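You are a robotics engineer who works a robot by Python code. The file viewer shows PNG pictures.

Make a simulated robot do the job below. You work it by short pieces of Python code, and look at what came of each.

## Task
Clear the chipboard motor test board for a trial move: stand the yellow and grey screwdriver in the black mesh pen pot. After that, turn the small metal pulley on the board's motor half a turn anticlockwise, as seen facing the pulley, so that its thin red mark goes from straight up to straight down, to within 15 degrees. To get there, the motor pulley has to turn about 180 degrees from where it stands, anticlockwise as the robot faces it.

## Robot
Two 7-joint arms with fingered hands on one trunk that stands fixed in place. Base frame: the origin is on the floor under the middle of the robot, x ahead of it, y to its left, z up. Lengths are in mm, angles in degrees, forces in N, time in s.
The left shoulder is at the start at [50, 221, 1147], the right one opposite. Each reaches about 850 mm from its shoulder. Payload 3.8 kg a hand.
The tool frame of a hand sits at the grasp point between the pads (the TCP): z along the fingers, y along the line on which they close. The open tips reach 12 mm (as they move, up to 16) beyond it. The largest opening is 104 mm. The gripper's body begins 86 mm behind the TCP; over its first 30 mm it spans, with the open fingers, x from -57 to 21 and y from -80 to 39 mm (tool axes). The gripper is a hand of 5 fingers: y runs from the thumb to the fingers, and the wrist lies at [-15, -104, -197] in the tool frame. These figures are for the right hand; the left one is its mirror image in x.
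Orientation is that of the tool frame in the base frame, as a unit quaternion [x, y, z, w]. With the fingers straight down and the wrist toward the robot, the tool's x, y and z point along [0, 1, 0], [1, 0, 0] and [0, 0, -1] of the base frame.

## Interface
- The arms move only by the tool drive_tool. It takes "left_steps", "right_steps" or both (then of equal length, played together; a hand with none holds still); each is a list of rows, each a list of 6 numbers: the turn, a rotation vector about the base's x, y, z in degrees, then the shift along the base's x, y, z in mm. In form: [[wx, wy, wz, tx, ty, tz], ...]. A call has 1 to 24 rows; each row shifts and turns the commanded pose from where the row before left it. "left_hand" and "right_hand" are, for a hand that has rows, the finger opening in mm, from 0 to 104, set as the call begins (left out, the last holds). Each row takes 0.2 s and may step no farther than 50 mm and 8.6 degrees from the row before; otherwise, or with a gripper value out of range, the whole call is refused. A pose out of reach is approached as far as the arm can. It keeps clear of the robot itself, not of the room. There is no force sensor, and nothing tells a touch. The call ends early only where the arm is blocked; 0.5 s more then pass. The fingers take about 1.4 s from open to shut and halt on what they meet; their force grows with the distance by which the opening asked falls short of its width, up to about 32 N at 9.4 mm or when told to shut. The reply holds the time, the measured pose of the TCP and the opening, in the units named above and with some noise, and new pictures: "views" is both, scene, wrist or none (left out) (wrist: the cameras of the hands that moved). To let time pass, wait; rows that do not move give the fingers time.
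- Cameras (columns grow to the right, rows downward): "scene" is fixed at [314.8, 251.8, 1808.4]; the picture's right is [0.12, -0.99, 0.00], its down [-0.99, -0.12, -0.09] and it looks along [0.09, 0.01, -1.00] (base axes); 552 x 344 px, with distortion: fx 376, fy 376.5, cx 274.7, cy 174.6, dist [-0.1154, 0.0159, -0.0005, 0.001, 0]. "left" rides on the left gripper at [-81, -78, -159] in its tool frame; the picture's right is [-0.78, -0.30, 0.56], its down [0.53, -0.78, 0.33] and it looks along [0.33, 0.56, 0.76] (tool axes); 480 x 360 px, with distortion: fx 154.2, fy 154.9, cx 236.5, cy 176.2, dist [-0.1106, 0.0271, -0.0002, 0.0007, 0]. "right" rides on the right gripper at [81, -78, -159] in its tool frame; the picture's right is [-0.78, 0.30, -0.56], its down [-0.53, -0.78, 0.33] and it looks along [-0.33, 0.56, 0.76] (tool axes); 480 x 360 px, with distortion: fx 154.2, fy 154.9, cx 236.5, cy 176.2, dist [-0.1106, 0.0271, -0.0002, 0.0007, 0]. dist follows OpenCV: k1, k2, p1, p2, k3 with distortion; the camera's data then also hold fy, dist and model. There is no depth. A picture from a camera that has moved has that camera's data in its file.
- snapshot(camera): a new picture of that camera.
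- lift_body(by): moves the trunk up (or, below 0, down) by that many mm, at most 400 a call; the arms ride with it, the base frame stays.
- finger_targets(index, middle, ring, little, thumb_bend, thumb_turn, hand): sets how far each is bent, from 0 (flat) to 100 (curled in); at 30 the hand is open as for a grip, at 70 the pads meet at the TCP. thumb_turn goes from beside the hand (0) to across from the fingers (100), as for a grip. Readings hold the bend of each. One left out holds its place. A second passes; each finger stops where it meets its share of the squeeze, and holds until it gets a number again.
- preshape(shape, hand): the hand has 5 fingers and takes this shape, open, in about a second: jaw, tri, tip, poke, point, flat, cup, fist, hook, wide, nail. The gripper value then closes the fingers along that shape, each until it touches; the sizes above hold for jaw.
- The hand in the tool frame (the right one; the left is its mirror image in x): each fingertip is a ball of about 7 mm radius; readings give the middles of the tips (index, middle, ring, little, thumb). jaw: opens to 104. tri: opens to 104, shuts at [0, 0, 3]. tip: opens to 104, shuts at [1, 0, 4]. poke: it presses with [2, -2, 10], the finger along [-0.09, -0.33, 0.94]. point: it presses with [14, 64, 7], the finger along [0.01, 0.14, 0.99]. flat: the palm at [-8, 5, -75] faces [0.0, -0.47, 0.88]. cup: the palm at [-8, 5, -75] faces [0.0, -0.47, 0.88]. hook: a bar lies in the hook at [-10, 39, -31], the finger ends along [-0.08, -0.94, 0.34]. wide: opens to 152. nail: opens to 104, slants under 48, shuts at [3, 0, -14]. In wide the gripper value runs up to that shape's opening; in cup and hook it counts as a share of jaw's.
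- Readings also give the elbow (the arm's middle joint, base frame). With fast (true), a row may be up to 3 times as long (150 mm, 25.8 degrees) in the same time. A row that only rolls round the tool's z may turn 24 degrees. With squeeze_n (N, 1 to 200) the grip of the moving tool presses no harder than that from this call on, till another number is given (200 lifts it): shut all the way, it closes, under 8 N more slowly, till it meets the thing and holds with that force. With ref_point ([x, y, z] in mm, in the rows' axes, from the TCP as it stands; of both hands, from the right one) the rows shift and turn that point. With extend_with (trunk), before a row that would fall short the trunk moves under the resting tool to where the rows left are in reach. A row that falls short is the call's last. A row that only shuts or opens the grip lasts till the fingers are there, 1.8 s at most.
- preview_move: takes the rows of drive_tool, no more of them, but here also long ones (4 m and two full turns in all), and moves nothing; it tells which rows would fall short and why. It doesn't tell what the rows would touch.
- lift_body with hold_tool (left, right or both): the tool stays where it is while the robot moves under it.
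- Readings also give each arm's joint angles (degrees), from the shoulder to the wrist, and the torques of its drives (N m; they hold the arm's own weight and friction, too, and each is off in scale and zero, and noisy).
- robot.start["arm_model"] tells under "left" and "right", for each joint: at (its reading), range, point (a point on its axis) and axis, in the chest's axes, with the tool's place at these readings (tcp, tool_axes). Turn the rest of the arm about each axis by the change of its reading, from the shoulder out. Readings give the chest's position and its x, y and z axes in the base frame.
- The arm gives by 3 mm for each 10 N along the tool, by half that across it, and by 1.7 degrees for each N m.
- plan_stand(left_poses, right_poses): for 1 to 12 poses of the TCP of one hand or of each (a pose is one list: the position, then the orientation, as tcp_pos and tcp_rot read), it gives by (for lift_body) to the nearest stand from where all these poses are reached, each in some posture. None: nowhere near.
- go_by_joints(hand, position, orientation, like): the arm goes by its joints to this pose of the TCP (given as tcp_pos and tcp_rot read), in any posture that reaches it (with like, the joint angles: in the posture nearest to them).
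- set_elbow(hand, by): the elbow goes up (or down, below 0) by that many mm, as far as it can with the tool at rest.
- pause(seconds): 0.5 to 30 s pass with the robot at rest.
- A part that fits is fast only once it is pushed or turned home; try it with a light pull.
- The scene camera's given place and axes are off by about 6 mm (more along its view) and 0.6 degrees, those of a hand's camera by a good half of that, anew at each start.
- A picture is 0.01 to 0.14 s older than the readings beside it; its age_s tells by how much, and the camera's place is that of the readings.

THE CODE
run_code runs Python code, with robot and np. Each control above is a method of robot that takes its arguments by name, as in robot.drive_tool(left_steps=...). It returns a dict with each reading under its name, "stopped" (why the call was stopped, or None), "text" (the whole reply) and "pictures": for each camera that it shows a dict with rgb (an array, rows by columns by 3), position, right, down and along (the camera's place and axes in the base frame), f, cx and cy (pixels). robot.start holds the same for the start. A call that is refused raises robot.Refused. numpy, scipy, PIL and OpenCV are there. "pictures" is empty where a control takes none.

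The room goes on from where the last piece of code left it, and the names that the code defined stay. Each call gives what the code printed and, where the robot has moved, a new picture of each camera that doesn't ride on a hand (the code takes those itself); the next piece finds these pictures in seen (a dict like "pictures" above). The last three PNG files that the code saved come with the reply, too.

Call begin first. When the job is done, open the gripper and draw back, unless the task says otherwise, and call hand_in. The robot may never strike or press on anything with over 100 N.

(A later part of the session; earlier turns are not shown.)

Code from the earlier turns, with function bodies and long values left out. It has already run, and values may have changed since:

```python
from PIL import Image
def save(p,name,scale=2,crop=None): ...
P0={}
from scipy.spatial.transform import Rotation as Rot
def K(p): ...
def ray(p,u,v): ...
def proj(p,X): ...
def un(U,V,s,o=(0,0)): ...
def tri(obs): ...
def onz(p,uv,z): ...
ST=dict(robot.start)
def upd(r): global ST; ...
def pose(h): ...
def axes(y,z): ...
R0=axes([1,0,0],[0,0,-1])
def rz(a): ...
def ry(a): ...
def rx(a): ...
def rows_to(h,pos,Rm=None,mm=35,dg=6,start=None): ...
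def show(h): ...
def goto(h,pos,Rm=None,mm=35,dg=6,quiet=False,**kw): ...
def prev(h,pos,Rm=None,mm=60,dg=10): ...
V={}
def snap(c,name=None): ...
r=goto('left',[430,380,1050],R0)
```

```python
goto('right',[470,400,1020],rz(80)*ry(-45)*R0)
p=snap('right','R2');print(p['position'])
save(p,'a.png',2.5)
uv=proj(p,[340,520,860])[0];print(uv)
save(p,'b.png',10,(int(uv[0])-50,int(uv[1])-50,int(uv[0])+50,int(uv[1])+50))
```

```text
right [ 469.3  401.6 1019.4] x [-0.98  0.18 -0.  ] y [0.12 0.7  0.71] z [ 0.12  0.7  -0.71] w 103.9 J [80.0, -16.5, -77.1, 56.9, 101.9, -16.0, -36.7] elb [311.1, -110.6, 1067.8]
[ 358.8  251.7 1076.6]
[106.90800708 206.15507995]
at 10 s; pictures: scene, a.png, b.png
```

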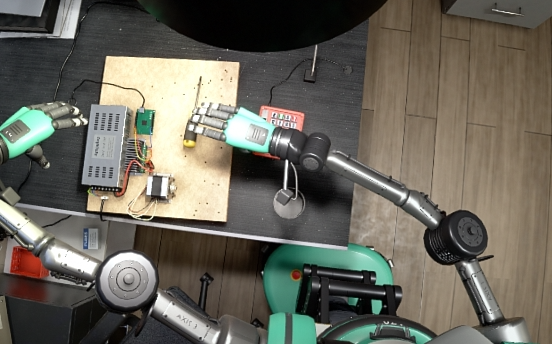

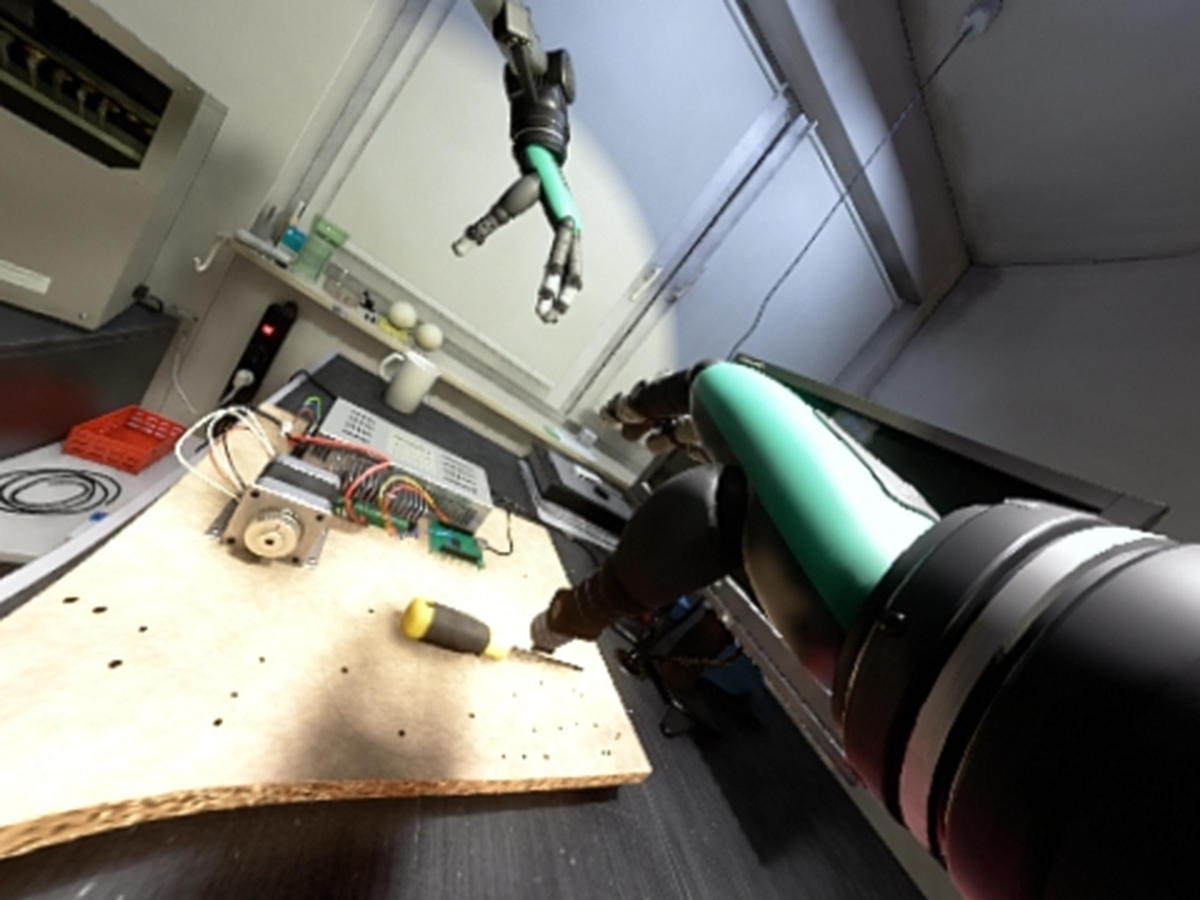

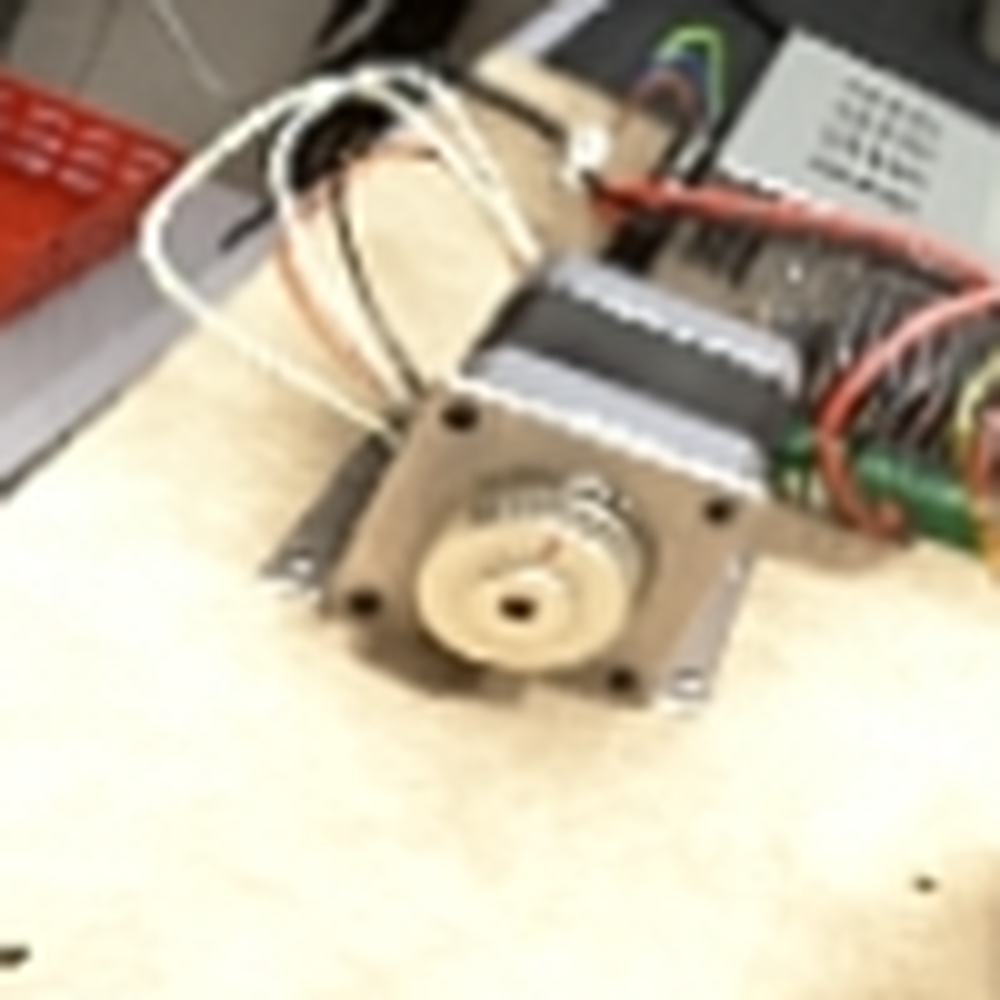

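```python
from scipy.optimize import least_squares
from scipy import ndimage as ndi
def blob(p,uv,rad=3,dark=True):
    g=np.asarray(p['rgb']).astype(float).mean(2)
    d=ndi.median_filter(g,9)-g if dark else g-ndi.median_filter(g,9)
    ds=ndi.gaussian_filter(d,0.7)
    u,v=int(round(uv[0])),int(round(uv[1]))
    if not(6<u<g.shape[1]-7 and 6<v<g.shape[0]-7): return None,0
    w=ds[v-rad:v+rad+1,u-rad:u+rad+1];j,i=np.unravel_index(w.argmax(),w.shape);u+=i-rad;v+=j-rad
    w=np.clip(d[v-2:v+3,u-2:u+3]-0.25*d[v,u],0,None)
    if w.sum()<=0: return None,0
    yy,xx=np.mgrid[-2:3,-2:3]
    return (u+(w*xx).sum()/w.sum(),v+(w*yy).sum()/w.sum()),ds[v,u]
OBS={}
def add(pt,view,U,Vv,s,o=(0,0),ref=False,sig=0.6):
    uv=un(U,Vv,s,o)
    if ref:
        b,a=blob(V[view],uv,2);uv=b;sig=0.3
    OBS.setdefault(pt,{})[view]=(uv,sig)
for k,(a,b) in dict(h1=(753,697),h2=(873,734),h3=(968,646),h5=(943,521),h6=(868,846),h7=(918,863),h8=(951,868),h9=(883,980),h10=(837,980),h11=(816,1023),h12=(805,1051),h13=(953,1035)).items(): add(k,'S2',a,b,6,(60,40),True)
for k,(a,b) in dict(h12=(70,600),h11=(99,609),h10=(143,629),h9=(115,664),h8=(218,722),h7=(234,694),h6=(262,659),h2=(344,670),h3=(401,733),h1=(371,610),h5=(472,715)).items(): add(k,'R2',a,b,2.5,ref=True)
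for k,(a,b) in dict(h12=(358,314),h11=(368,321),h9=(386,350),h13=(353,372),h8=(432,385),h2=(489,368),h3=(519,407)).items():
    if k in('h12','h11','h2'): add(k,'R1',a,b,2.5,ref=True)
add('FR','S2',1077,133,6,(60,40));add('NR','S2',999,1089,6,(60,40));add('FL','S2',277,97,6,(60,40));add('NL','S2',161,1022,6,(60,40))
add('FR','L0',660,308,2.5);add('NR','L0',870,590,2.5);add('NL','L0',552,735,2.5)
add('FR','R0',296,207,2.5)
add('FR','L1',613,371,2.5);add('NR','L1',810,722,2.5)
add('FR','L2',598,377,2.5);add('NR','L2',997,440,2.5);add('FL','L2',493,627,2.5)
add('FR','L3',653,291,2.5);add('NR','L3',1018,345,2.5);add('FL','L3',537,505,2.5);add('NL','L3',840,727,2.5)
add('FR','R1',672,460,2.5);add('NR','R1',325,388,2.5);add('FL','R1',650,269,2.5);add('NL','R1',404,143,2.5)
add('FR','R2',651,770,2.5);add('FL','R2',547,529,2.5)
add('tip','S2',846,216,6,(60,40));add('tip','L0',617,370,2.5);add('tip','R0',172,161,2.5);add('tip','L2',596,447,2.5);add('tip','L3',648,350,2.5);add('tip','R2',583,669,2.5)
for k in OBS: print(k,tri([(V[v],o[0]) for v,o in OBS[k].items()]) if len(OBS[k])>1 else None)
```

```text
h1 (array([427.7, 502.9, 824.2]), [8.2, 8.2])
h2 (array([419.7, 445.1, 830.9]), [10.7, 6.0, 5.7])
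h3 (array([458.3, 407.1, 834.7]), [6.8, 6.8])
h5 (array([510.8, 426.3, 833.7]), [6.0, 6.0])
h6 (array([369.7, 445.8, 818.7]), [8.7, 8.7])
h7 (array([364.7, 422.4, 818.8]), [8.5, 8.5])
h8 (array([364. , 407.3, 819.9]), [8.3, 8.3])
h9 (array([311.2, 434.7, 811. ]), [8.3, 8.3])
h10 (array([309.1, 455.4, 809.9]), [8.5, 8.5])
h11 (array([291.9, 461.3, 815.5]), [11.6, 4.9, 7.0])
h12 (array([279.5, 465.1, 815.2]), [11.9, 4.9, 7.4])
h13 None
FR (array([710.9, 402.6, 819.4]), [15.1, 0.2, 7.2, 1.2, 5.7, 4.7, 3.2, 4.4])
NR (array([276.1, 380.6, 807.1]), [15.0, 3.7, 2.9, 2.2, 2.3, 4.8])
FL (array([689.5, 779.7, 821.9]), [15.0, 5.9, 6.5, 4.6, 6.8])
NL (array([255.5, 765.5, 813.5]), [15.0, 4.8, 4.8, 6.3])
tip (array([658. , 500.7, 822.9]), [14.4, 1.2, 7.5, 4.8, 3.1, 4.9])
at 10 s; pictures: none, as the robot has not moved
```

```python
CAL={c:np.zeros(6) for c in['scene','left','right']}
DV={}
def fix(p,cal=None,dv=None):
    c=(CAL[p['cam']] if cal is None else cal).copy()
    if dv is not None: c=c+dv
    M=np.stack([p['right'],p['down'],p['along']],1)
    U_,_,Vt=np.linalg.svd(M);M=U_@Vt
    q=dict(p);q['position']=np.array(p['position'])+M@c[3:]
    M2=M@Rot.from_rotvec(c[:3],degrees=True).as_matrix()
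    q['right'],q['down'],q['along']=M2.T
    return q
def F(n): return fix(V[n],dv=DV.get(n))
FLAT=lambda k:k[0]=='h' or k in('FR','NR','FL','NL')
PT={}
def BA(verbose=True):
    global ZB
    pts=[k for k in OBS if len(OBS[k])>1];views=sorted({v for k in pts for v in OBS[k] if V[v]['cam']!='scene'})
    X0=np.array([tri([(F(v),o[0]) for v,o in OBS[k].items()])[0] for k in pts])
    cams=['scene','left','right']
    x0=np.r_[np.concatenate([CAL[c] for c in cams]),np.zeros(6*len(views)),X0.ravel(),820.]
    byv={}
    for i,k in enumerate(pts):
        for v,(uv,s) in OBS[k].items(): byv.setdefault(v,[]).append((i,uv,s))
    def unpack(x):
        return {c:x[6*i:6*i+6] for i,c in enumerate(cams)},{v:x[18+6*i:24+6*i] for i,v in enumerate(views)},x[18+6*len(views):-1].reshape(-1,3),x[-1]
    fl=[i for i,k in enumerate(pts) if FLAT(k)]
    def res(x,det=False):
        cal,dv,X,zb=unpack(x);r=[];D={}
        for v,l in byv.items():
            q=fix(V[v],cal[V[v]['cam']],dv.get(v))
            e=proj(q,X[[a[0] for a in l]])-np.array([a[1] for a in l])
            D[v]={pts[a[0]]:round(float(np.linalg.norm(ee)),1) for a,ee in zip(l,e)}
            r.append((e/np.array([a[2] for a in l])[:,None]).ravel())
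        if det: return D
        r.append(cal['scene']/np.array([.5,.5,.5,5,5,9]))
        for c in cams[1:]: r.append(cal[c]/np.array([.35,.35,.35,3,3,4]))
        for v in views: r.append(dv[v]/np.array([.12,.12,.12,.7,.7,.7]))
        r.append((X[fl,2]-zb)/0.3)
        return np.concatenate(r)
    s=least_squares(res,x0,loss='soft_l1',f_scale=2,x_scale='jac')
    cal,dv,X,zb=unpack(s.x);CAL.update(cal);DV.update(dv);ZB=zb
    PT.update({k:X[i] for i,k in enumerate(pts)})
    cov=np.linalg.pinv(s.jac.T@s.jac);sd=np.sqrt(np.diag(cov))
    print('cost',s.cost,'zb',zb,'+-',sd[-1]);
    for i,c in enumerate(cams): print(c,cal[c].round(2),sd[6*i:6*i+6].round(2))
    if verbose:
        for v,d in res(s.x,True).items(): print(v,d,dv.get(v,np.zeros(6)).round(1))
        sX=sd[18+6*len(views):-1].reshape(-1,3)
        for i,k in enumerate(pts): print(k,X[i].round(1),sX[i].round(1))
BA()
```

```text
cost 13.1048186089163 zb 809.3064708165614 +- 2.6021441406745662
scene [ 0.84 -0.07  0.14 -0.19 -3.54 -1.25] [0.27 0.24 0.2  4.1  4.75 4.41]
left [-0.11  0.17 -0.35 -0.03 -0.63  3.16] [0.22 0.22 0.22 2.05 2.21 2.08]
right [-0.01 -0.05 -0.03 -2.06  3.03  3.07] [0.18 0.18 0.16 2.09 1.82 1.49]
S2 {'h1': 0.1, 'h2': 0.1, 'h3': 0.0, 'h5': 0.1, 'h6': 0.2, 'h7': 0.1, 'h8': 0.1, 'h9': 0.1, 'h10': 0.2, 'h11': 0.2, 'h12': 0.1, 'FR': 0.5, 'NR': 0.3, 'FL': 0.5, 'NL': 0.1, 'tip': 0.2} [0. 0. 0. 0. 0. 0.]
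R2 {'h1': 0.1, 'h2': 0.0, 'h3': 0.0, 'h5': 0.1, 'h6': 0.1, 'h7': 0.1, 'h8': 0.0, 'h9': 0.1, 'h10': 0.1, 'h11': 0.1, 'h12': 0.1, 'FR': 0.1, 'FL': 0.2, 'tip': 0.3} [ 0.   0.   0.  -0.1 -0.   0.4]
R1 {'h2': 0.0, 'h11': 0.1, 'h12': 0.2, 'FR': 1.2, 'NR': 0.3, 'FL': 0.1, 'NL': 0.8} [ 0.  -0.   0.   0.   0.  -0.3]
L0 {'FR': 0.4, 'NR': 0.6, 'NL': 0.3, 'tip': 0.3} [ 0.   0.  -0.   0.2 -0.2 -0.1]
R0 {'FR': 0.3, 'tip': 0.1} [-0.   0.  -0.  -0.   0.2  0.1]
L1 {'FR': 0.3, 'NR': 0.5} [-0.  -0.   0.1 -0.2  0.1 -0.1]
L2 {'FR': 0.4, 'NR': 0.3, 'FL': 0.3, 'tip': 0.3} [ 0.  -0.  -0.   0.  -0.1  0.2]
L3 {'FR': 0.6, 'NR': 0.2, 'FL': 0.3, 'NL': 0.2, 'tip': 0.5} [-0.  -0.  -0.  -0.1  0.1  0.1]
h1 [440.2 513.7 809.3] [1.8 1.8 2.6]
h2 [430.1 456.6 809.3] [1.7 1.6 2.6]
h3 [474.8 419.2 809.3] [1.7 1.5 2.6]
h5 [529.9 439.  809.3] [1.8 1.6 2.6]
h6 [380.  452.  809.3] [1.7 1.6 2.6]
h7 [374.9 428.2 809.3] [1.7 1.5 2.6]
h8 [374.1 413.4 809.3] [1.7 1.4 2.6]
h9 [321.1 437.5 809.3] [1.8 1.5 2.6]
h10 [319.2 457.3 809.3] [1.8 1.6 2.6]
h11 [298.  464.3 809.3] [1.8 1.6 2.6]
h12 [285.6 467.9 809.3] [1.8 1.6 2.6]
FR [720.4 404.1 809.3] [2.3 1.8 2.6]
NR [280.7 379.6 809.3] [1.9 1.6 2.6]
FL [701.6 788.9 809.3] [2.9 3.1 2.6]
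NL [259.9 766.3 809.3] [2.2 2.9 2.6]
tip [665.7 502.7 815.6] [2.4 2.  3. ]
at 10 s; pictures: none, as the robot has not moved
```

```python
def zoom(n,X,name,half=40,s=12):
    p=F(n);uv=proj(p,X)[0];o=(int(uv[0])-half,int(uv[1])-half)
    save(p,name,s,(o[0],o[1],o[0]+2*half,o[1]+2*half));print(name,n,'offset',o,'scale',s);return o
Rv=rz(62)*ry(-50)*R0
prev('right',[490,455,935],Rv)
goto('right',[490,440,980],Rv)
goto('right',[490,455,935],Rv,mm=20)
p=snap('right','R3');print(p['position'])
save(p,'a.png',2.5)
zoom('R3',[345,525,845],'b.png')
```

```text
right hand would fall short: row 2 (row 2: joint 2 at its end (1 is at the shoulder); short by 46.0 mm and 8.0 degrees; no clear posture reaches the last pose from here; with extend_with the robot looks for a place from which the rows are in reach)
right fingertips at the last pose, as now bent (base frame): [[503.0, 493.0, 978.0], [519.0, 486.0, 979.0], [533.0, 475.0, 981.0], [538.0, 454.0, 992.0], [473.0, 423.0, 890.0]]
right [485.  432.2 988.5] x [-0.91  0.41 -0.01] y [0.26 0.6  0.76] z [ 0.31  0.69 -0.65] w 103.9 J [86.0, -23.6, -96.7, 50.5, 147.8, 10.6, -64.6] elb [296.8, -79.3, 1092.1]
right [487.4 432.6 986. ] x [-0.91  0.41 -0.  ] y [0.26 0.6  0.76] z [ 0.31  0.69 -0.65] w 103.9 J [83.0, -23.5, -92.9, 50.2, 152.1, 9.4, -74.3] elb [296.5, -76.5, 1080.6]
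[ 341.6  310.5 1029.2]
b.png R3 offset (18, 175) scale 12
at 12 s; pictures: scene, a.png, b.png
```

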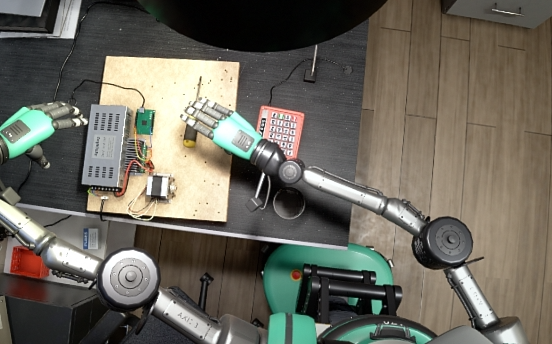

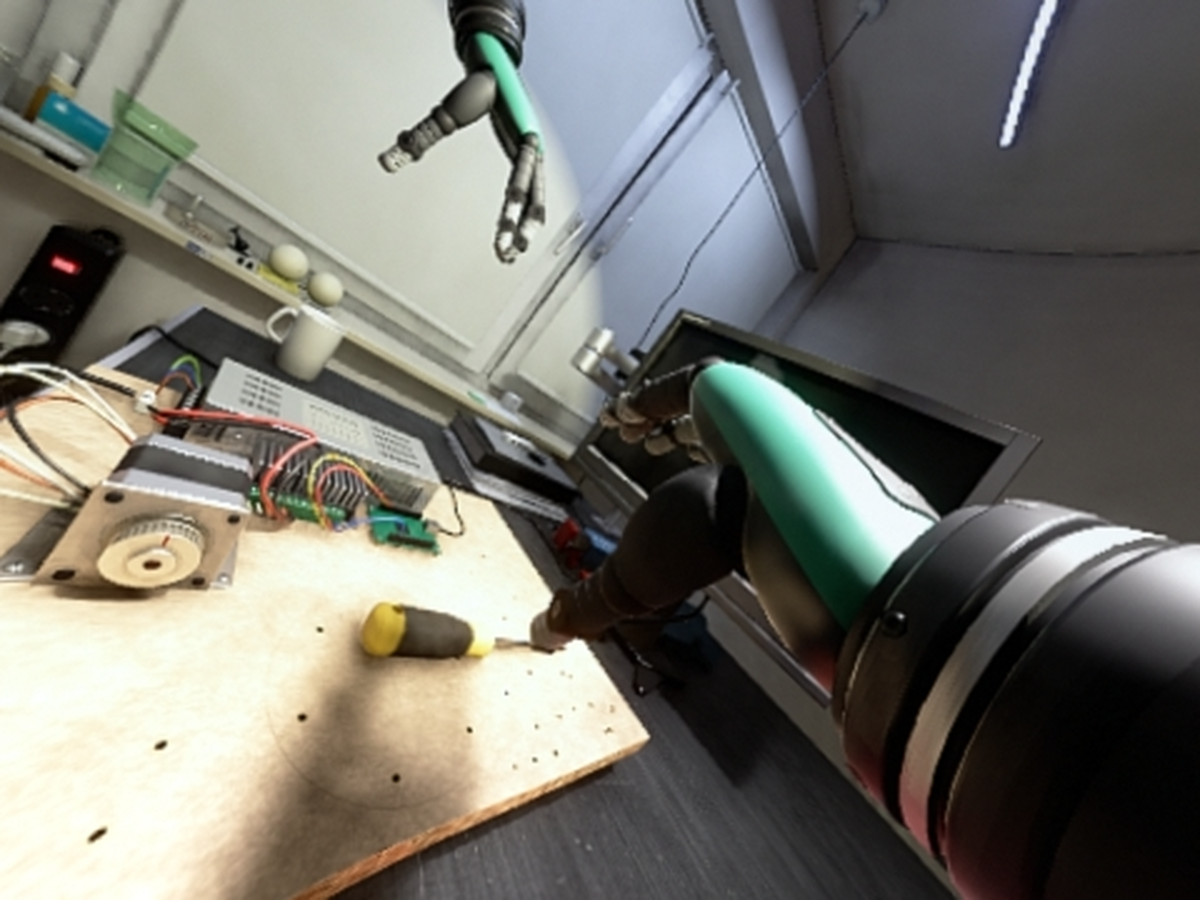

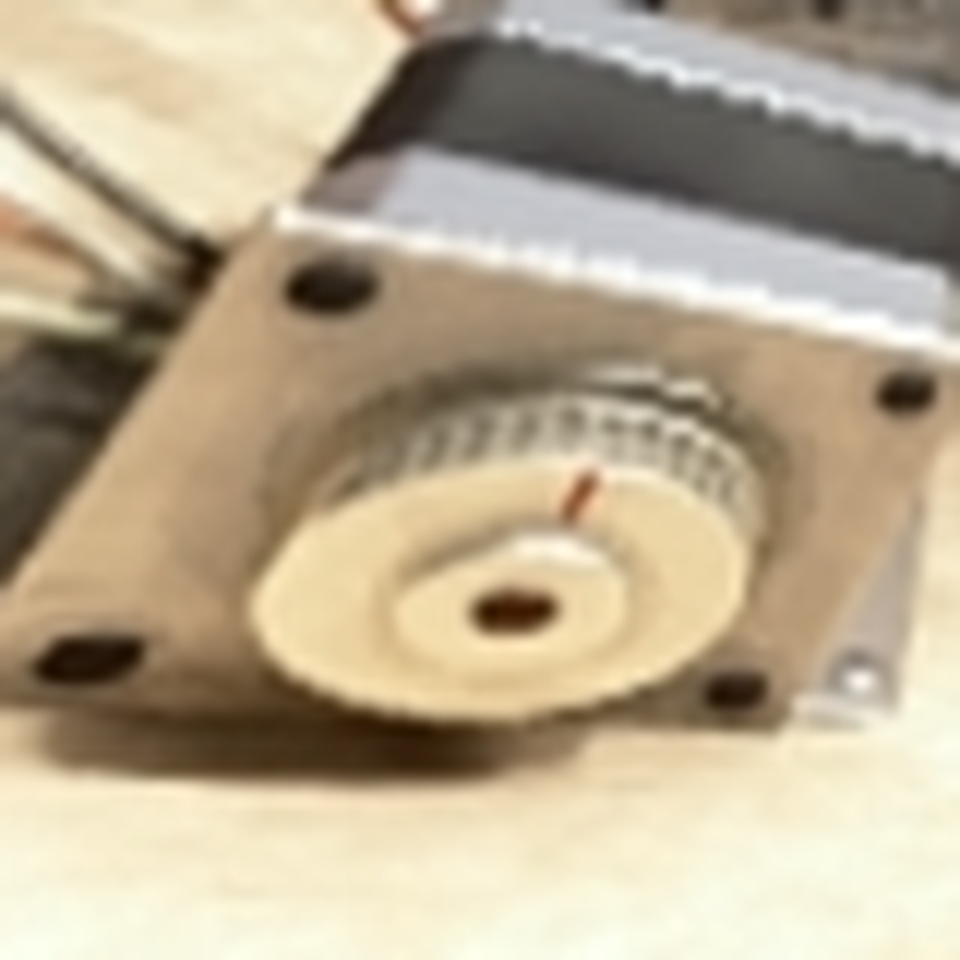

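```python
for k,(a,b) in dict(b1=(460,415),b2=(718,510),b3=(364,604),b4=(623,680),c=(517,607)).items(): add(k,'R2',a,b,10,(56,156),sig=0.3)
for k,(a,b) in dict(b1=(331,287),b2=(906,392),b3=(88,658),b4=(736,690),c=(514,611)).items(): add(k,'R3',a,b,12,(18,175),sig=0.3)
def autoadd(n,thr=12,rad=3,keys=None):
    p=F(n);got=[]
    for k in keys or [k for k in PT if k[0]=='h']:
        uv=proj(p,PT[k])[0]
        d=PT[k]-p['position']
        if d@p['along']/np.linalg.norm(d)<0.35: continue
        b,a=blob(V[n],uv,rad)
        if b is not None and a>thr and np.hypot(*(np.array(b)-uv))<rad:
            OBS[k][n]=(b,0.3);got.append((k,round(a),np.round(np.array(b)-uv,1).tolist()))
    print(n,got)
goto('right',[420,330,1040],rz(100)*ry(-20)*R0)
p=snap('right','R4');save(p,'a.png',2.5)
for n in['R3','R4','R1','L0','L1','L2']: autoadd(n,rad=2)
zoom('R4',[345,525,845],'b.png',30,16)
```

```text
right [ 420.8  332.3 1041.5] x [-0.99 -0.17 -0.  ] y [-0.16  0.93  0.34] z [-0.05  0.34 -0.94] w 103.9 J [109.6, -12.8, -97.2, 58.5, 143.0, -41.3, -47.9] elb [322.3, -126.0, 1194.5]
R3 [('h1', 93, [0.0, 0.6]), ('h2', 121, [0.2, 0.9]), ('h3', 87, [0.2, 1.0]), ('h5', 88, [-0.1, 0.6]), ('h6', 168, [0.1, 1.6]), ('h7', 174, [0.6, 1.4])]
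R4 [('h2', 22, [-0.2, 0.1]), ('h3', 27, [0.0, -0.3]), ('h6', 20, [-0.3, -0.1]), ('h7', 20, [-0.2, -0.3]), ('h8', 31, [-0.4, -0.4]), ('h9', 42, [-0.4, -0.3]), ('h11', 32, [-0.4, -0.2]), ('h12', 46, [-0.2, -0.3])]
R1 [('h1', 17, [0.1, -0.2]), ('h2', 56, [-0.0, 0.0]), ('h3', 18, [-0.3, 0.1]), ('h5', 14, [-0.6, -0.4]), ('h6', 20, [0.1, 0.3]), ('h7', 13, [-0.1, 0.2]), ('h8', 28, [-0.3, 0.1]), ('h9', 42, [-0.1, 0.2]), ('h10', 26, [-0.1, 0.1]), ('h11', 54, [-0.0, 0.1]), ('h12', 36, [0.1, -0.1])]
L0 [('h1', 23, [-0.0, -0.4]), ('h2', 24, [0.0, -0.7]), ('h6', 15, [0.4, -0.7]), ('h8', 17, [0.1, -0.5]), ('h9', 25, [0.4, -0.6]), ('h11', 38, [0.5, -0.6]), ('h12', 33, [0.4, -0.7])]
L1 [('h2', 23, [-0.5, 0.4]), ('h3', 24, [-0.9, 0.7]), ('h6', 21, [-0.5, 0.3]), ('h7', 19, [-0.5, 0.6]), ('h8', 23, [-0.6, 0.5]), ('h9', 26, [-0.2, 0.6]), ('h10', 17, [-0.1, 0.5]), ('h11', 28, [-0.3, 0.7]), ('h12', 30, [-0.3, 0.7])]
L2 [('h9', 31, [0.1, -0.5]), ('h10', 13, [0.1, -0.6]), ('h11', 46, [0.2, -0.5]), ('h12', 48, [-0.1, -0.5])]
b.png R4 offset (158, 146) scale 16
at 14 s; pictures: scene, a.png, b.png
```

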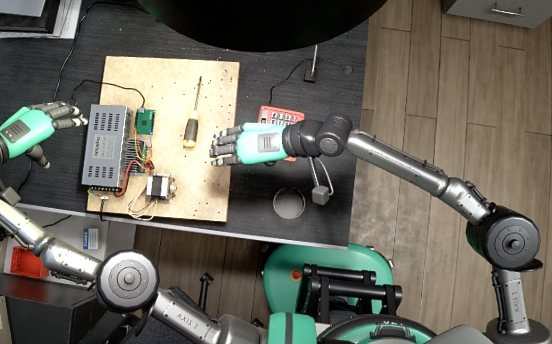

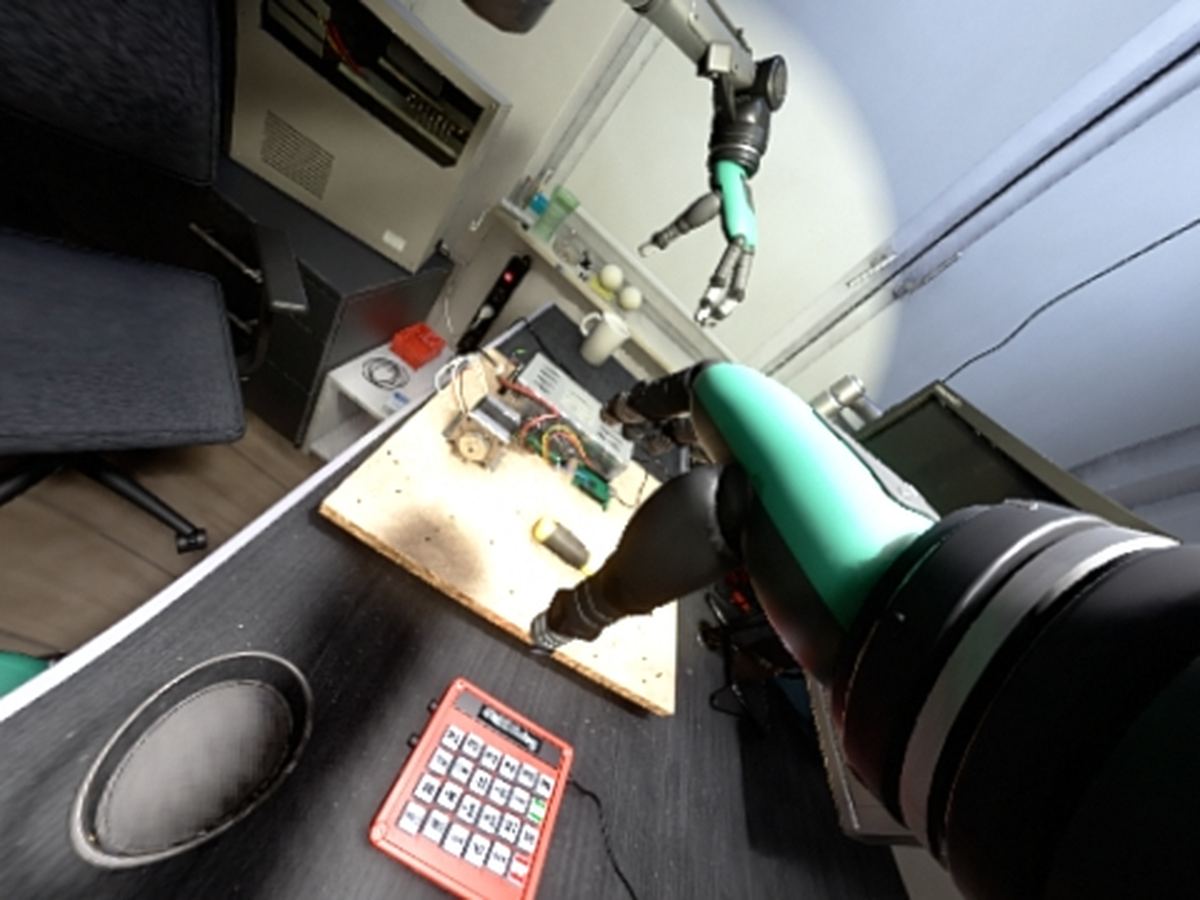

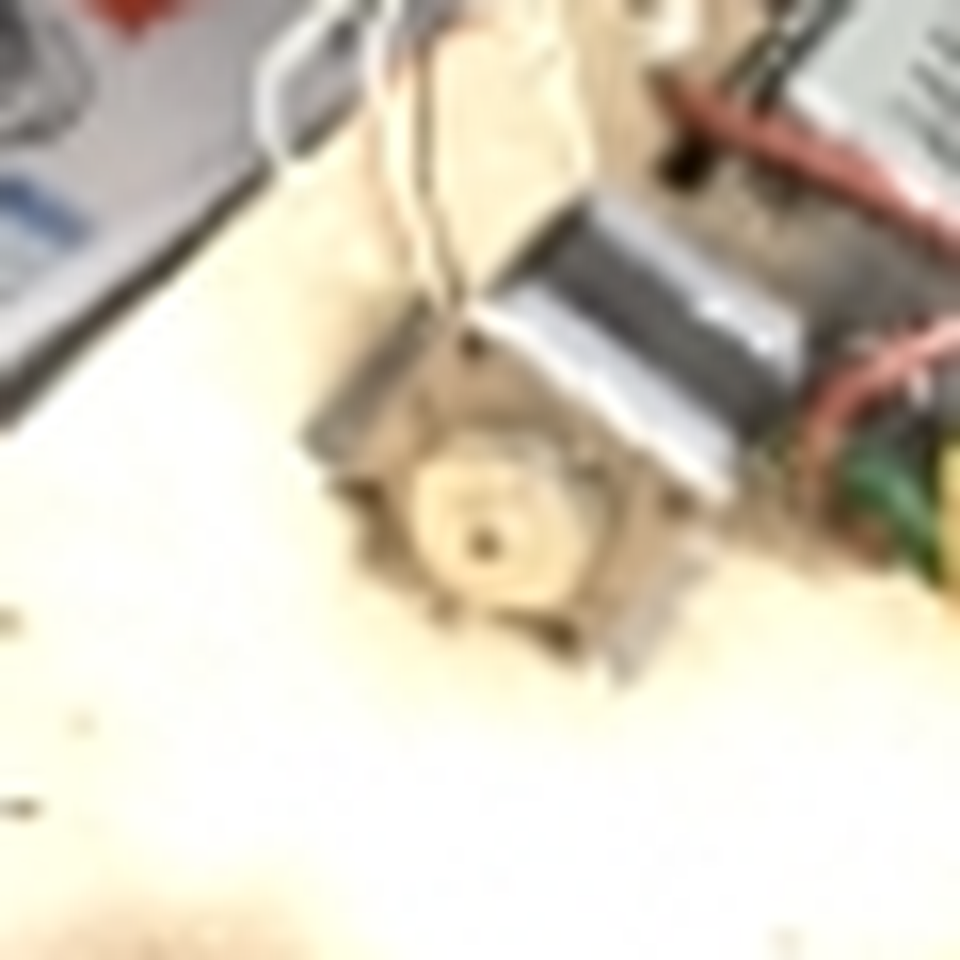

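```python
for k,(a,b) in dict(b1=(473,346),b3=(365,493),b4=(562,637),c=(485,543)).items(): add(k,'R4',a,b,16,(158,146),sig=0.4)
goto('right',[420,60,1100],rz(70)*ry(-20)*R0)
p=snap('right','R5')
goto('right',[430,-120,1100],rz(30)*ry(-20)*R0)
autoadd('R5',rad=2)
BA()
save(V['R5'],'a.png',2.5)
```

```text
right [ 418.4   59.3 1103.1] x [-0.94  0.33  0.  ] y [0.31 0.88 0.35] z [ 0.11  0.33 -0.94] w 103.9 J [138.1, 42.5, -113.2, 119.9, 120.4, -24.0, -2.9] elb [235.7, -397.8, 1285.8]
right [ 429.1 -119.1 1096.3] x [-0.49  0.87 -0.  ] y [0.82 0.46 0.33] z [ 0.29  0.16 -0.94] w 103.9 J [148.6, 74.5, -118.3, 141.4, 74.9, -49.3, 48.8] elb [125.6, -493.9, 1215.6]
R5 []
cost 26.965917685867442 zb 809.7368340029615 +- 2.1114589625105236
scene [ 0.81 -0.07  0.12  0.18 -4.01  1.37] [0.27 0.24 0.18 4.02 4.73 3.98]
left [ 0.02  0.29 -0.33  0.44 -0.03  4.3 ] [0.19 0.22 0.19 1.85 1.81 1.73]
right [-0.08 -0.05 -0.08 -1.94  2.81  3.03] [0.15 0.15 0.14 1.55 1.52 1.19]
S2 {'h1': 0.2, 'h2': 0.1, 'h3': 0.1, 'h5': 0.2, 'h6': 0.3, 'h7': 0.1, 'h8': 0.1, 'h9': 0.1, 'h10': 0.3, 'h11': 0.2, 'h12': 0.1, 'FR': 0.3, 'NR': 0.3, 'FL': 0.5, 'NL': 0.1, 'tip': 0.3} [0. 0. 0. 0. 0. 0.]
R2 {'h1': 0.1, 'h2': 0.1, 'h3': 0.0, 'h5': 0.1, 'h6': 0.1, 'h7': 0.2, 'h8': 0.1, 'h9': 0.1, 'h10': 0.1, 'h11': 0.1, 'h12': 0.1, 'FR': 0.0, 'FL': 0.2, 'tip': 0.4, 'b1': 0.1, 'b2': 0.0, 'b3': 0.1, 'b4': 0.1, 'c': 0.1} [ 0.  -0.  -0.  -0.2  0.2  0.4]
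R3 {'h1': 0.1, 'h2': 0.1, 'h3': 0.2, 'h5': 0.0, 'h6': 0.1, 'h7': 0.1, 'b1': 0.1, 'b2': 0.0, 'b3': 0.0, 'b4': 0.0, 'c': 0.1} [ 0.  -0.   0.  -0.1 -0.6 -0.1]
R1 {'h1': 0.2, 'h2': 0.1, 'h3': 0.2, 'h5': 0.4, 'h6': 0.2, 'h7': 0.1, 'h8': 0.2, 'h9': 0.1, 'h10': 0.0, 'h11': 0.1, 'h12': 0.3, 'FR': 1.2, 'NR': 0.4, 'FL': 0.1, 'NL': 0.9} [ 0.  -0.   0.   0.1  0.  -0.4]
L0 {'h1': 0.1, 'h2': 0.2, 'h6': 0.2, 'h8': 0.1, 'h9': 0.1, 'h11': 0.2, 'h12': 0.1, 'FR': 0.4, 'NR': 1.0, 'NL': 0.4, 'tip': 0.5} [-0.   0.   0.  -0.   0.3 -0.1]
R4 {'h2': 0.3, 'h3': 0.3, 'h6': 0.0, 'h7': 0.1, 'h8': 0.2, 'h9': 0.1, 'h11': 0.1, 'h12': 0.1, 'b1': 0.0, 'b3': 0.1, 'b4': 0.1, 'c': 0.1} [-0.1  0.  -0.   0.   0.3  0.2]
L1 {'h2': 0.1, 'h3': 0.5, 'h6': 0.2, 'h7': 0.2, 'h8': 0.2, 'h9': 0.1, 'h10': 0.2, 'h11': 0.0, 'h12': 0.1, 'FR': 0.3, 'NR': 1.3} [ 0.1  0.1  0.   0.2 -0.1  0. ]
L2 {'h9': 0.0, 'h10': 0.1, 'h11': 0.1, 'h12': 0.2, 'FR': 0.3, 'NR': 0.5, 'FL': 0.3, 'tip': 0.3} [ 0.  -0.  -0.  -0.1 -0.2  0.1]
R0 {'FR': 0.3, 'tip': 0.1} [-0.1  0.  -0.  -0.   0.2  0.1]
L3 {'FR': 0.6, 'NR': 0.3, 'FL': 0.2, 'NL': 0.2, 'tip': 0.5} [-0.  -0.  -0.  -0.1 -0.   0.1]
h1 [440.  512.8 809.8] [1.3 1.4 2.1]
h2 [430.1 455.5 809.7] [1.3 1.2 2.1]
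h3 [474.6 418.4 809.7] [1.3 1.1 2.1]
h5 [529.2 438.3 809.7] [1.4 1.2 2.1]
h6 [380.2 450.7 809.7] [1.3 1.2 2.1]
h7 [375.1 427.4 809.7] [1.3 1.1 2.1]
h8 [374.1 412.6 809.7] [1.3 1.1 2.1]
h9 [321.3 436.4 809.8] [1.4 1.2 2.1]
h10 [319.5 456.  809.7] [1.4 1.3 2.1]
h11 [298.2 463.2 809.8] [1.4 1.3 2.1]
h12 [286.  466.7 809.8] [1.5 1.3 2.1]
FR [719.3 403.  809.8] [1.9 1.5 2.1]
NR [280.8 379.2 809.7] [1.6 1.3 2.1]
FL [700.5 786.6 809.8] [2.5 2.7 2.1]
NL [260.4 764.9 809.7] [1.9 2.5 2.1]
tip [664.7 501.8 815.7] [2.1 1.7 2.6]
b1 [327.2 524.8 866.5] [1.6 8.6 6.7]
b2 [371.4 528.9 865.1] [1.5 7.4 5.7]
b3 [326.6 531.5 815.5] [ 1.7 11.5 11. ]
b4 [371.9 533.2 816.5] [1.5 7.2 7. ]
c [350.  514.  841.6] [1.4 7.4 6.9]
at 18 s; pictures: scene, a.png
```

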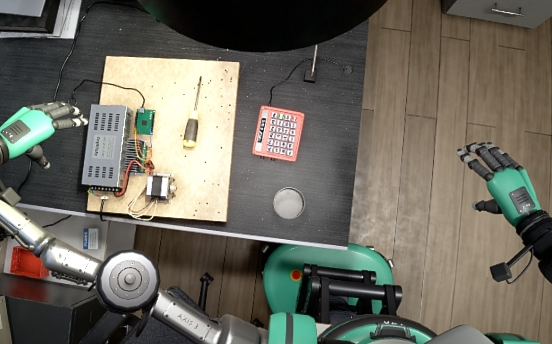

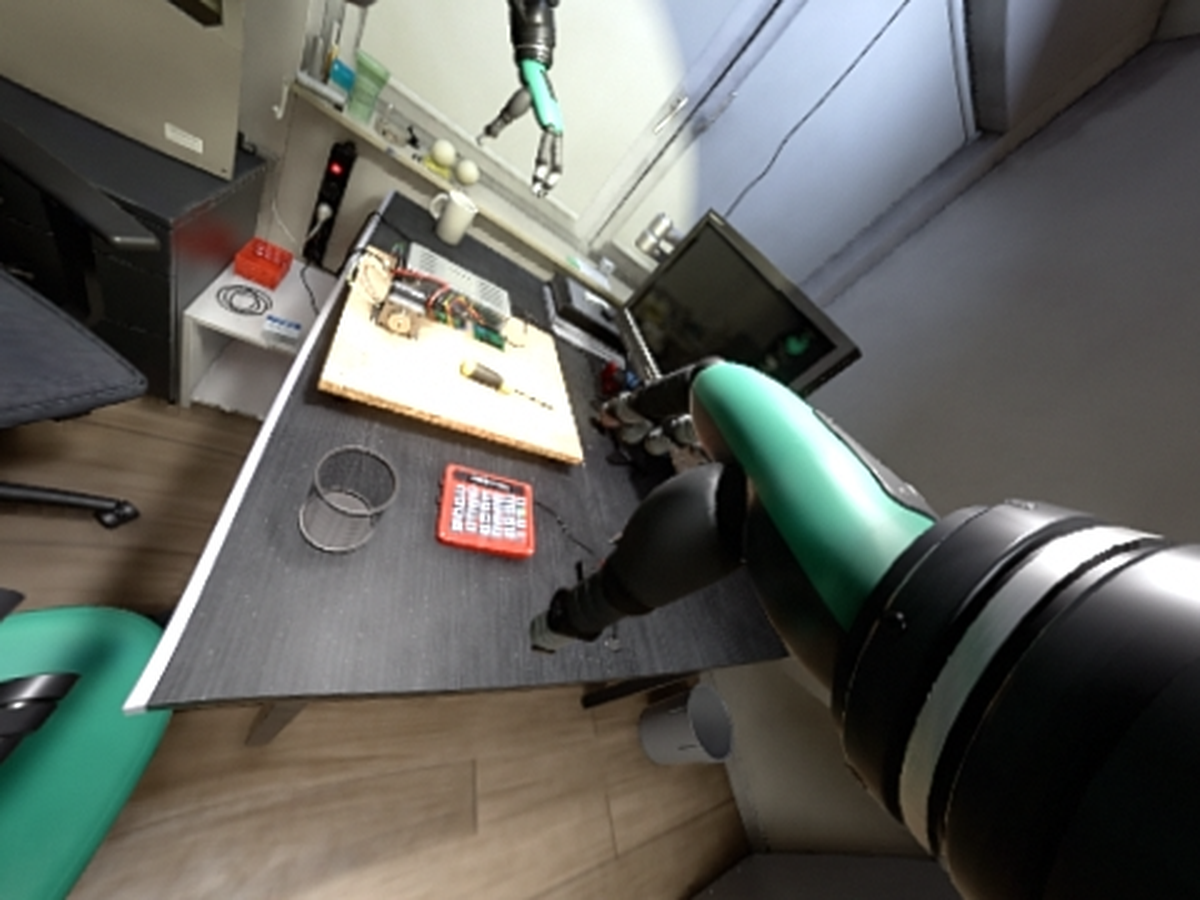

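```python
from PIL import ImageDraw
def circ(c,r,n=(0,0,1),N=200):
    n=np.array(n,float);n/=np.linalg.norm(n);a=np.cross(n,[1,0.01,0.02]);a/=np.linalg.norm(a);b=np.cross(n,a)
    t=np.linspace(0,2*np.pi,N);return np.array(c)+r*(np.outer(np.cos(t),a)+np.outer(np.sin(t),b))
def fitc(D,x0):
    def res(x):
        r=[]
        for n,l in D.items():
            uv=proj(F(n),circ(x[:3],x[3],N=1500))
            for a in l: r.append(np.linalg.norm(uv-np.array(un(*a,2.5)),axis=1).min())
        return np.array(r)
    s=least_squares(res,x0,diff_step=1e-3,loss='soft_l1');return s.x,s.fun
rim,e=fitc(dict(R5=[(355,446),(398,485),(360,516),(316,478)],L0=[(1015,373),(1091,425),(1020,467),(947,415)],L2=[(970,214),(1015,240),(945,287),(901,260)],R0=[(185,485),(243,520),(160,588),(102,550)],R4=[(255,653),(311,700),(125,864),(73,820)]),[340,222,860,40]);print(rim,e.round(1))
bot,e=fitc(dict(R5=[(300,520),(338,551),(376,520)],L0=[(931,450),(990,494)],L2=[(896,315),(935,341),(990,305)],R0=[(258,540),(200,590),(152,555),(210,506)]),[340,222,770,40]);print(bot,e.round(1))
def over(n,X,curves,half=40,s=6,pts=()):
    p=F(n) if isinstance(n,str) else n;uv=proj(p,X)[0];o=np.array([int(uv[0])-half,int(uv[1])-half])
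    im=Image.fromarray(np.asarray(p['rgb']).astype(np.uint8)).crop((o[0],o[1],o[0]+2*half,o[1]+2*half)).resize((2*half*s,2*half*s),Image.BICUBIC)
    d=ImageDraw.Draw(im)
    for c in curves:
        q=(proj(p,c)-o+.5)*s-.5;d.line([tuple(a) for a in q],fill=(0,255,255),width=1)
    for c in pts:
        q=(proj(p,c)[0]-o+.5)*s-.5;d.ellipse([q[0]-2,q[1]-2,q[0]+2,q[1]+2],fill=(255,0,255))
    d.text((3,3),f'{n if isinstance(n,str) else ""} {o.tolist()} x{s}',fill=(255,0,0))
    return im
def mosaic(ims,name,cols=3):
    w=max(i.width for i in ims);h=max(i.height for i in ims);rows=-(-len(ims)//cols)
    M=Image.new('RGB',(w*cols,h*rows))
    for i,im in enumerate(ims): M.paste(im,((i%cols)*w,(i//cols)*h))
    M.save(name)
mosaic([over(n,(rim[:3]+bot[:3])/2,[circ(rim[:3],rim[3]),circ(bot[:3],bot[3])],45,5) for n in['S2','R5','L0','L2','R0','L1']],'a.png')
mosaic([over(n,[530,495,825],[],45,5) for n in['S2','R5','L0','L2','R2','R3']],'b.png')
```

```text
[348.01928889 220.60851968 847.09079636  40.25942673] [0.4 0.1 1.  0.3 0.6 0.  0.3 0.  0.6 0.2 0.  0.1 0.4 0.2 0.3 0.6 0.5 0.3
 0.2 0.3]
[347.41435497 220.80949325 760.03903238  40.70074715] [0.2 0.4 0.4 0.1 0.2 0.1 0.1 0.6 0.5 0.4 0.4 0.1]
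at 18 s; pictures: a.png, b.png
```

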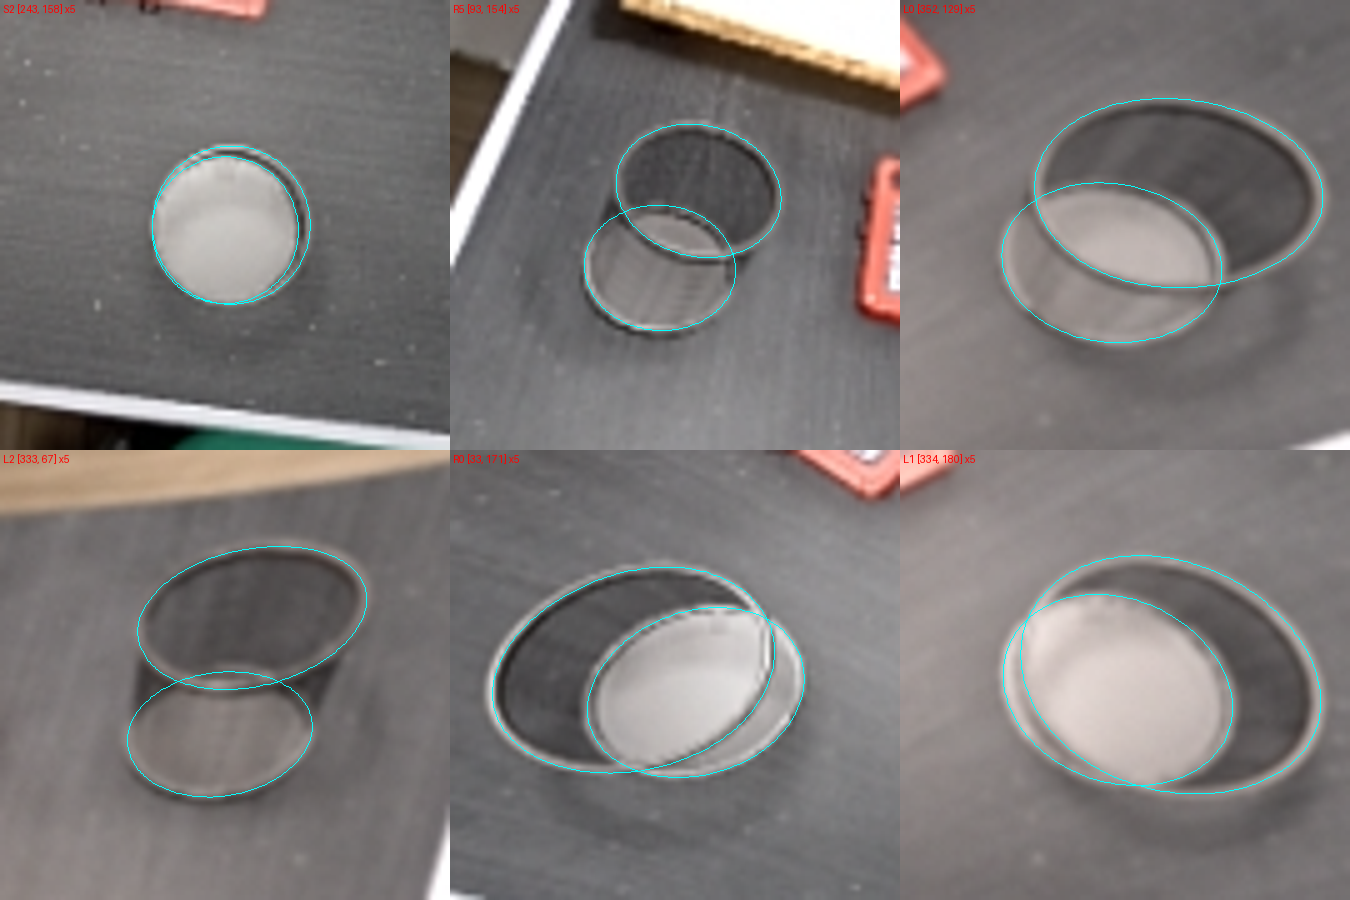

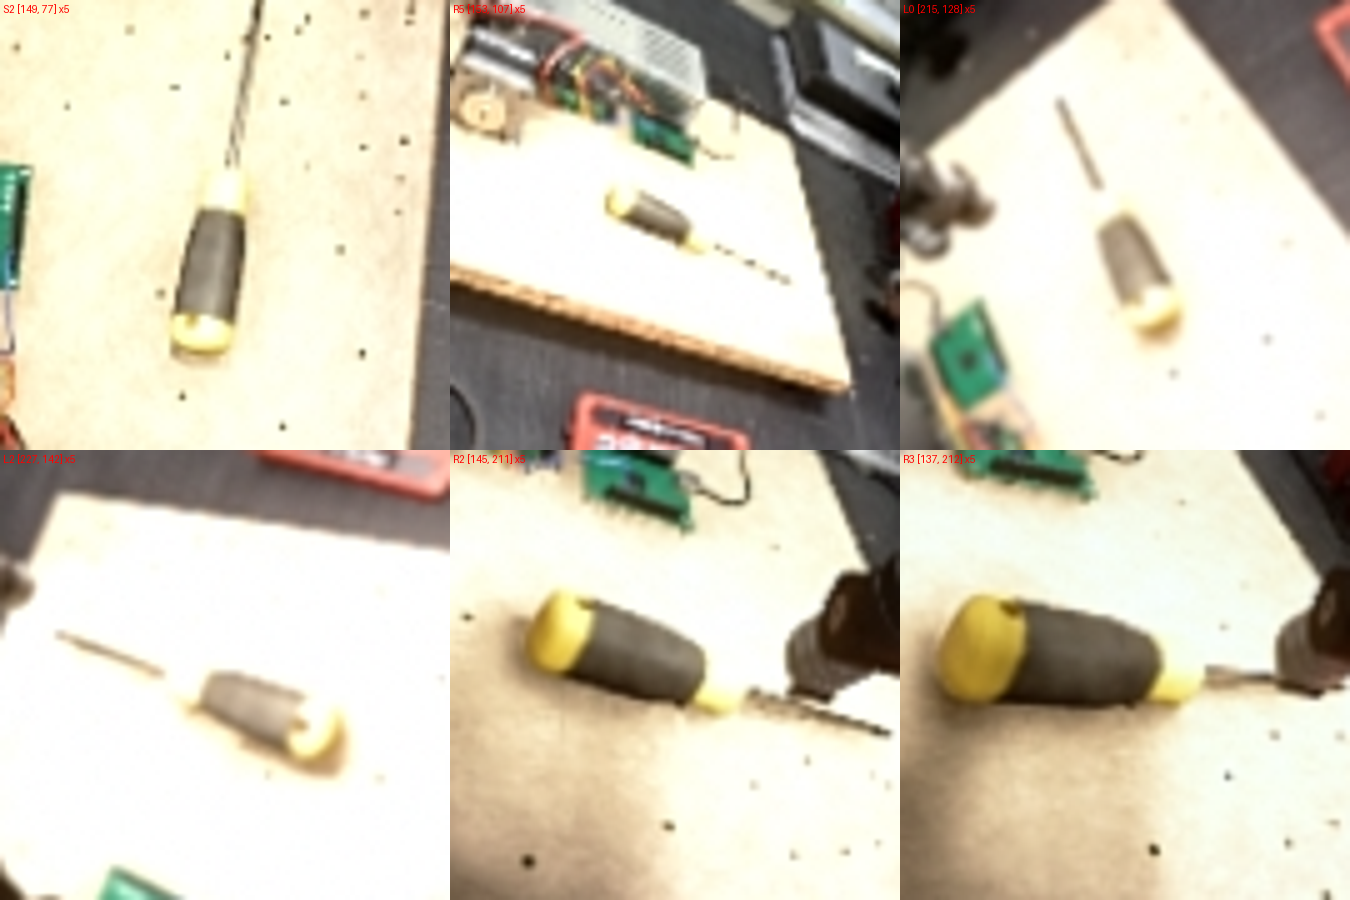

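```python
sh,e=tri([(F('S2'),un(232,168,5,(149,77))),(F('L0'),un(200,188,5,(215,128))),(F('L2'),un(163,222,5,(227,147))),(F('R2'),un(297,242,5,(145,211))),(F('R3'),un(305,226,5,(137,212)))]);print(sh,e)
for nm,uv in dict(butt=(198,353),g0=(204,315),g1=(220,209),wl=(174,312),wr=(236,318),ml=(181,255),mr=(245,260),nl=(196,207),nr=(244,211)).items(): print(nm,onz(F('S2'),un(*uv,5,(149,77)),826))
print(tri([(F('S2'),un(202,325,5,(149,77))),(F('R2'),un(112,182,5,(145,211))),(F('R3'),un(86,198,5,(137,212))),(F('L2'),un(310,278,5,(227,147))),(F('R5'),un(172,202,5,(159,107)))]))
# chair
print('seat corner',tri([(F('R4'),un(243,432,2.5)),(F('R5'),un(147,385,2.5)),(F('R1'),un(182,333,2.5))]))
print('armrest',tri([(F('R4'),un(305,306,2.5)),(F('R5'),un(158,243,2.5)),(F('R1'),un(135,148,2.5))]))
Rg=axes([0,-1,0],[0,0,-1])
Ru=axes([1,0,0],[0,-1,0])
def pl(p,R): return list(map(float,np.r_[p,R.as_quat()]))
for ps in [[pl([490,500,824],Rg)],[pl([348,221,1040],Ru)],[pl([348,221,935],Ru)],[pl([348,221,935],rz(30)*Ru)]]:
    print(robot.plan_stand(left_poses=ps)['text'])
```

```text
[572.8 506.5 815.4] [7.1, 4.9, 9.1, 1.4, 3.9]
butt [461.8 502.9 826. ]
g0 [482.5 502.7 826. ]
g1 [540.8 502.7 826. ]
wl [482.3 519.1 826. ]
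wr [482.9 485.3 826. ]
ml [513.4 520.  826. ]
mr [514.7 485.1 826. ]
nl [540.4 515.9 826. ]
nr [541.1 489.6 826. ]
(array([481.8, 509.5, 821.8]), [6.5, 5.1, 3.8, 9.2, 20.4])
seat corner (array([ 12.1, 581.7, 447.5]), [3.7, 1.4, 3.9])
armrest (array([-15.4, 694.1, 672.1]), [5.5, 1.8, 5.2])
by: -200.0
by: 0.0
by: 0.0
by: 0.0
at 18 s; pictures: scene
```

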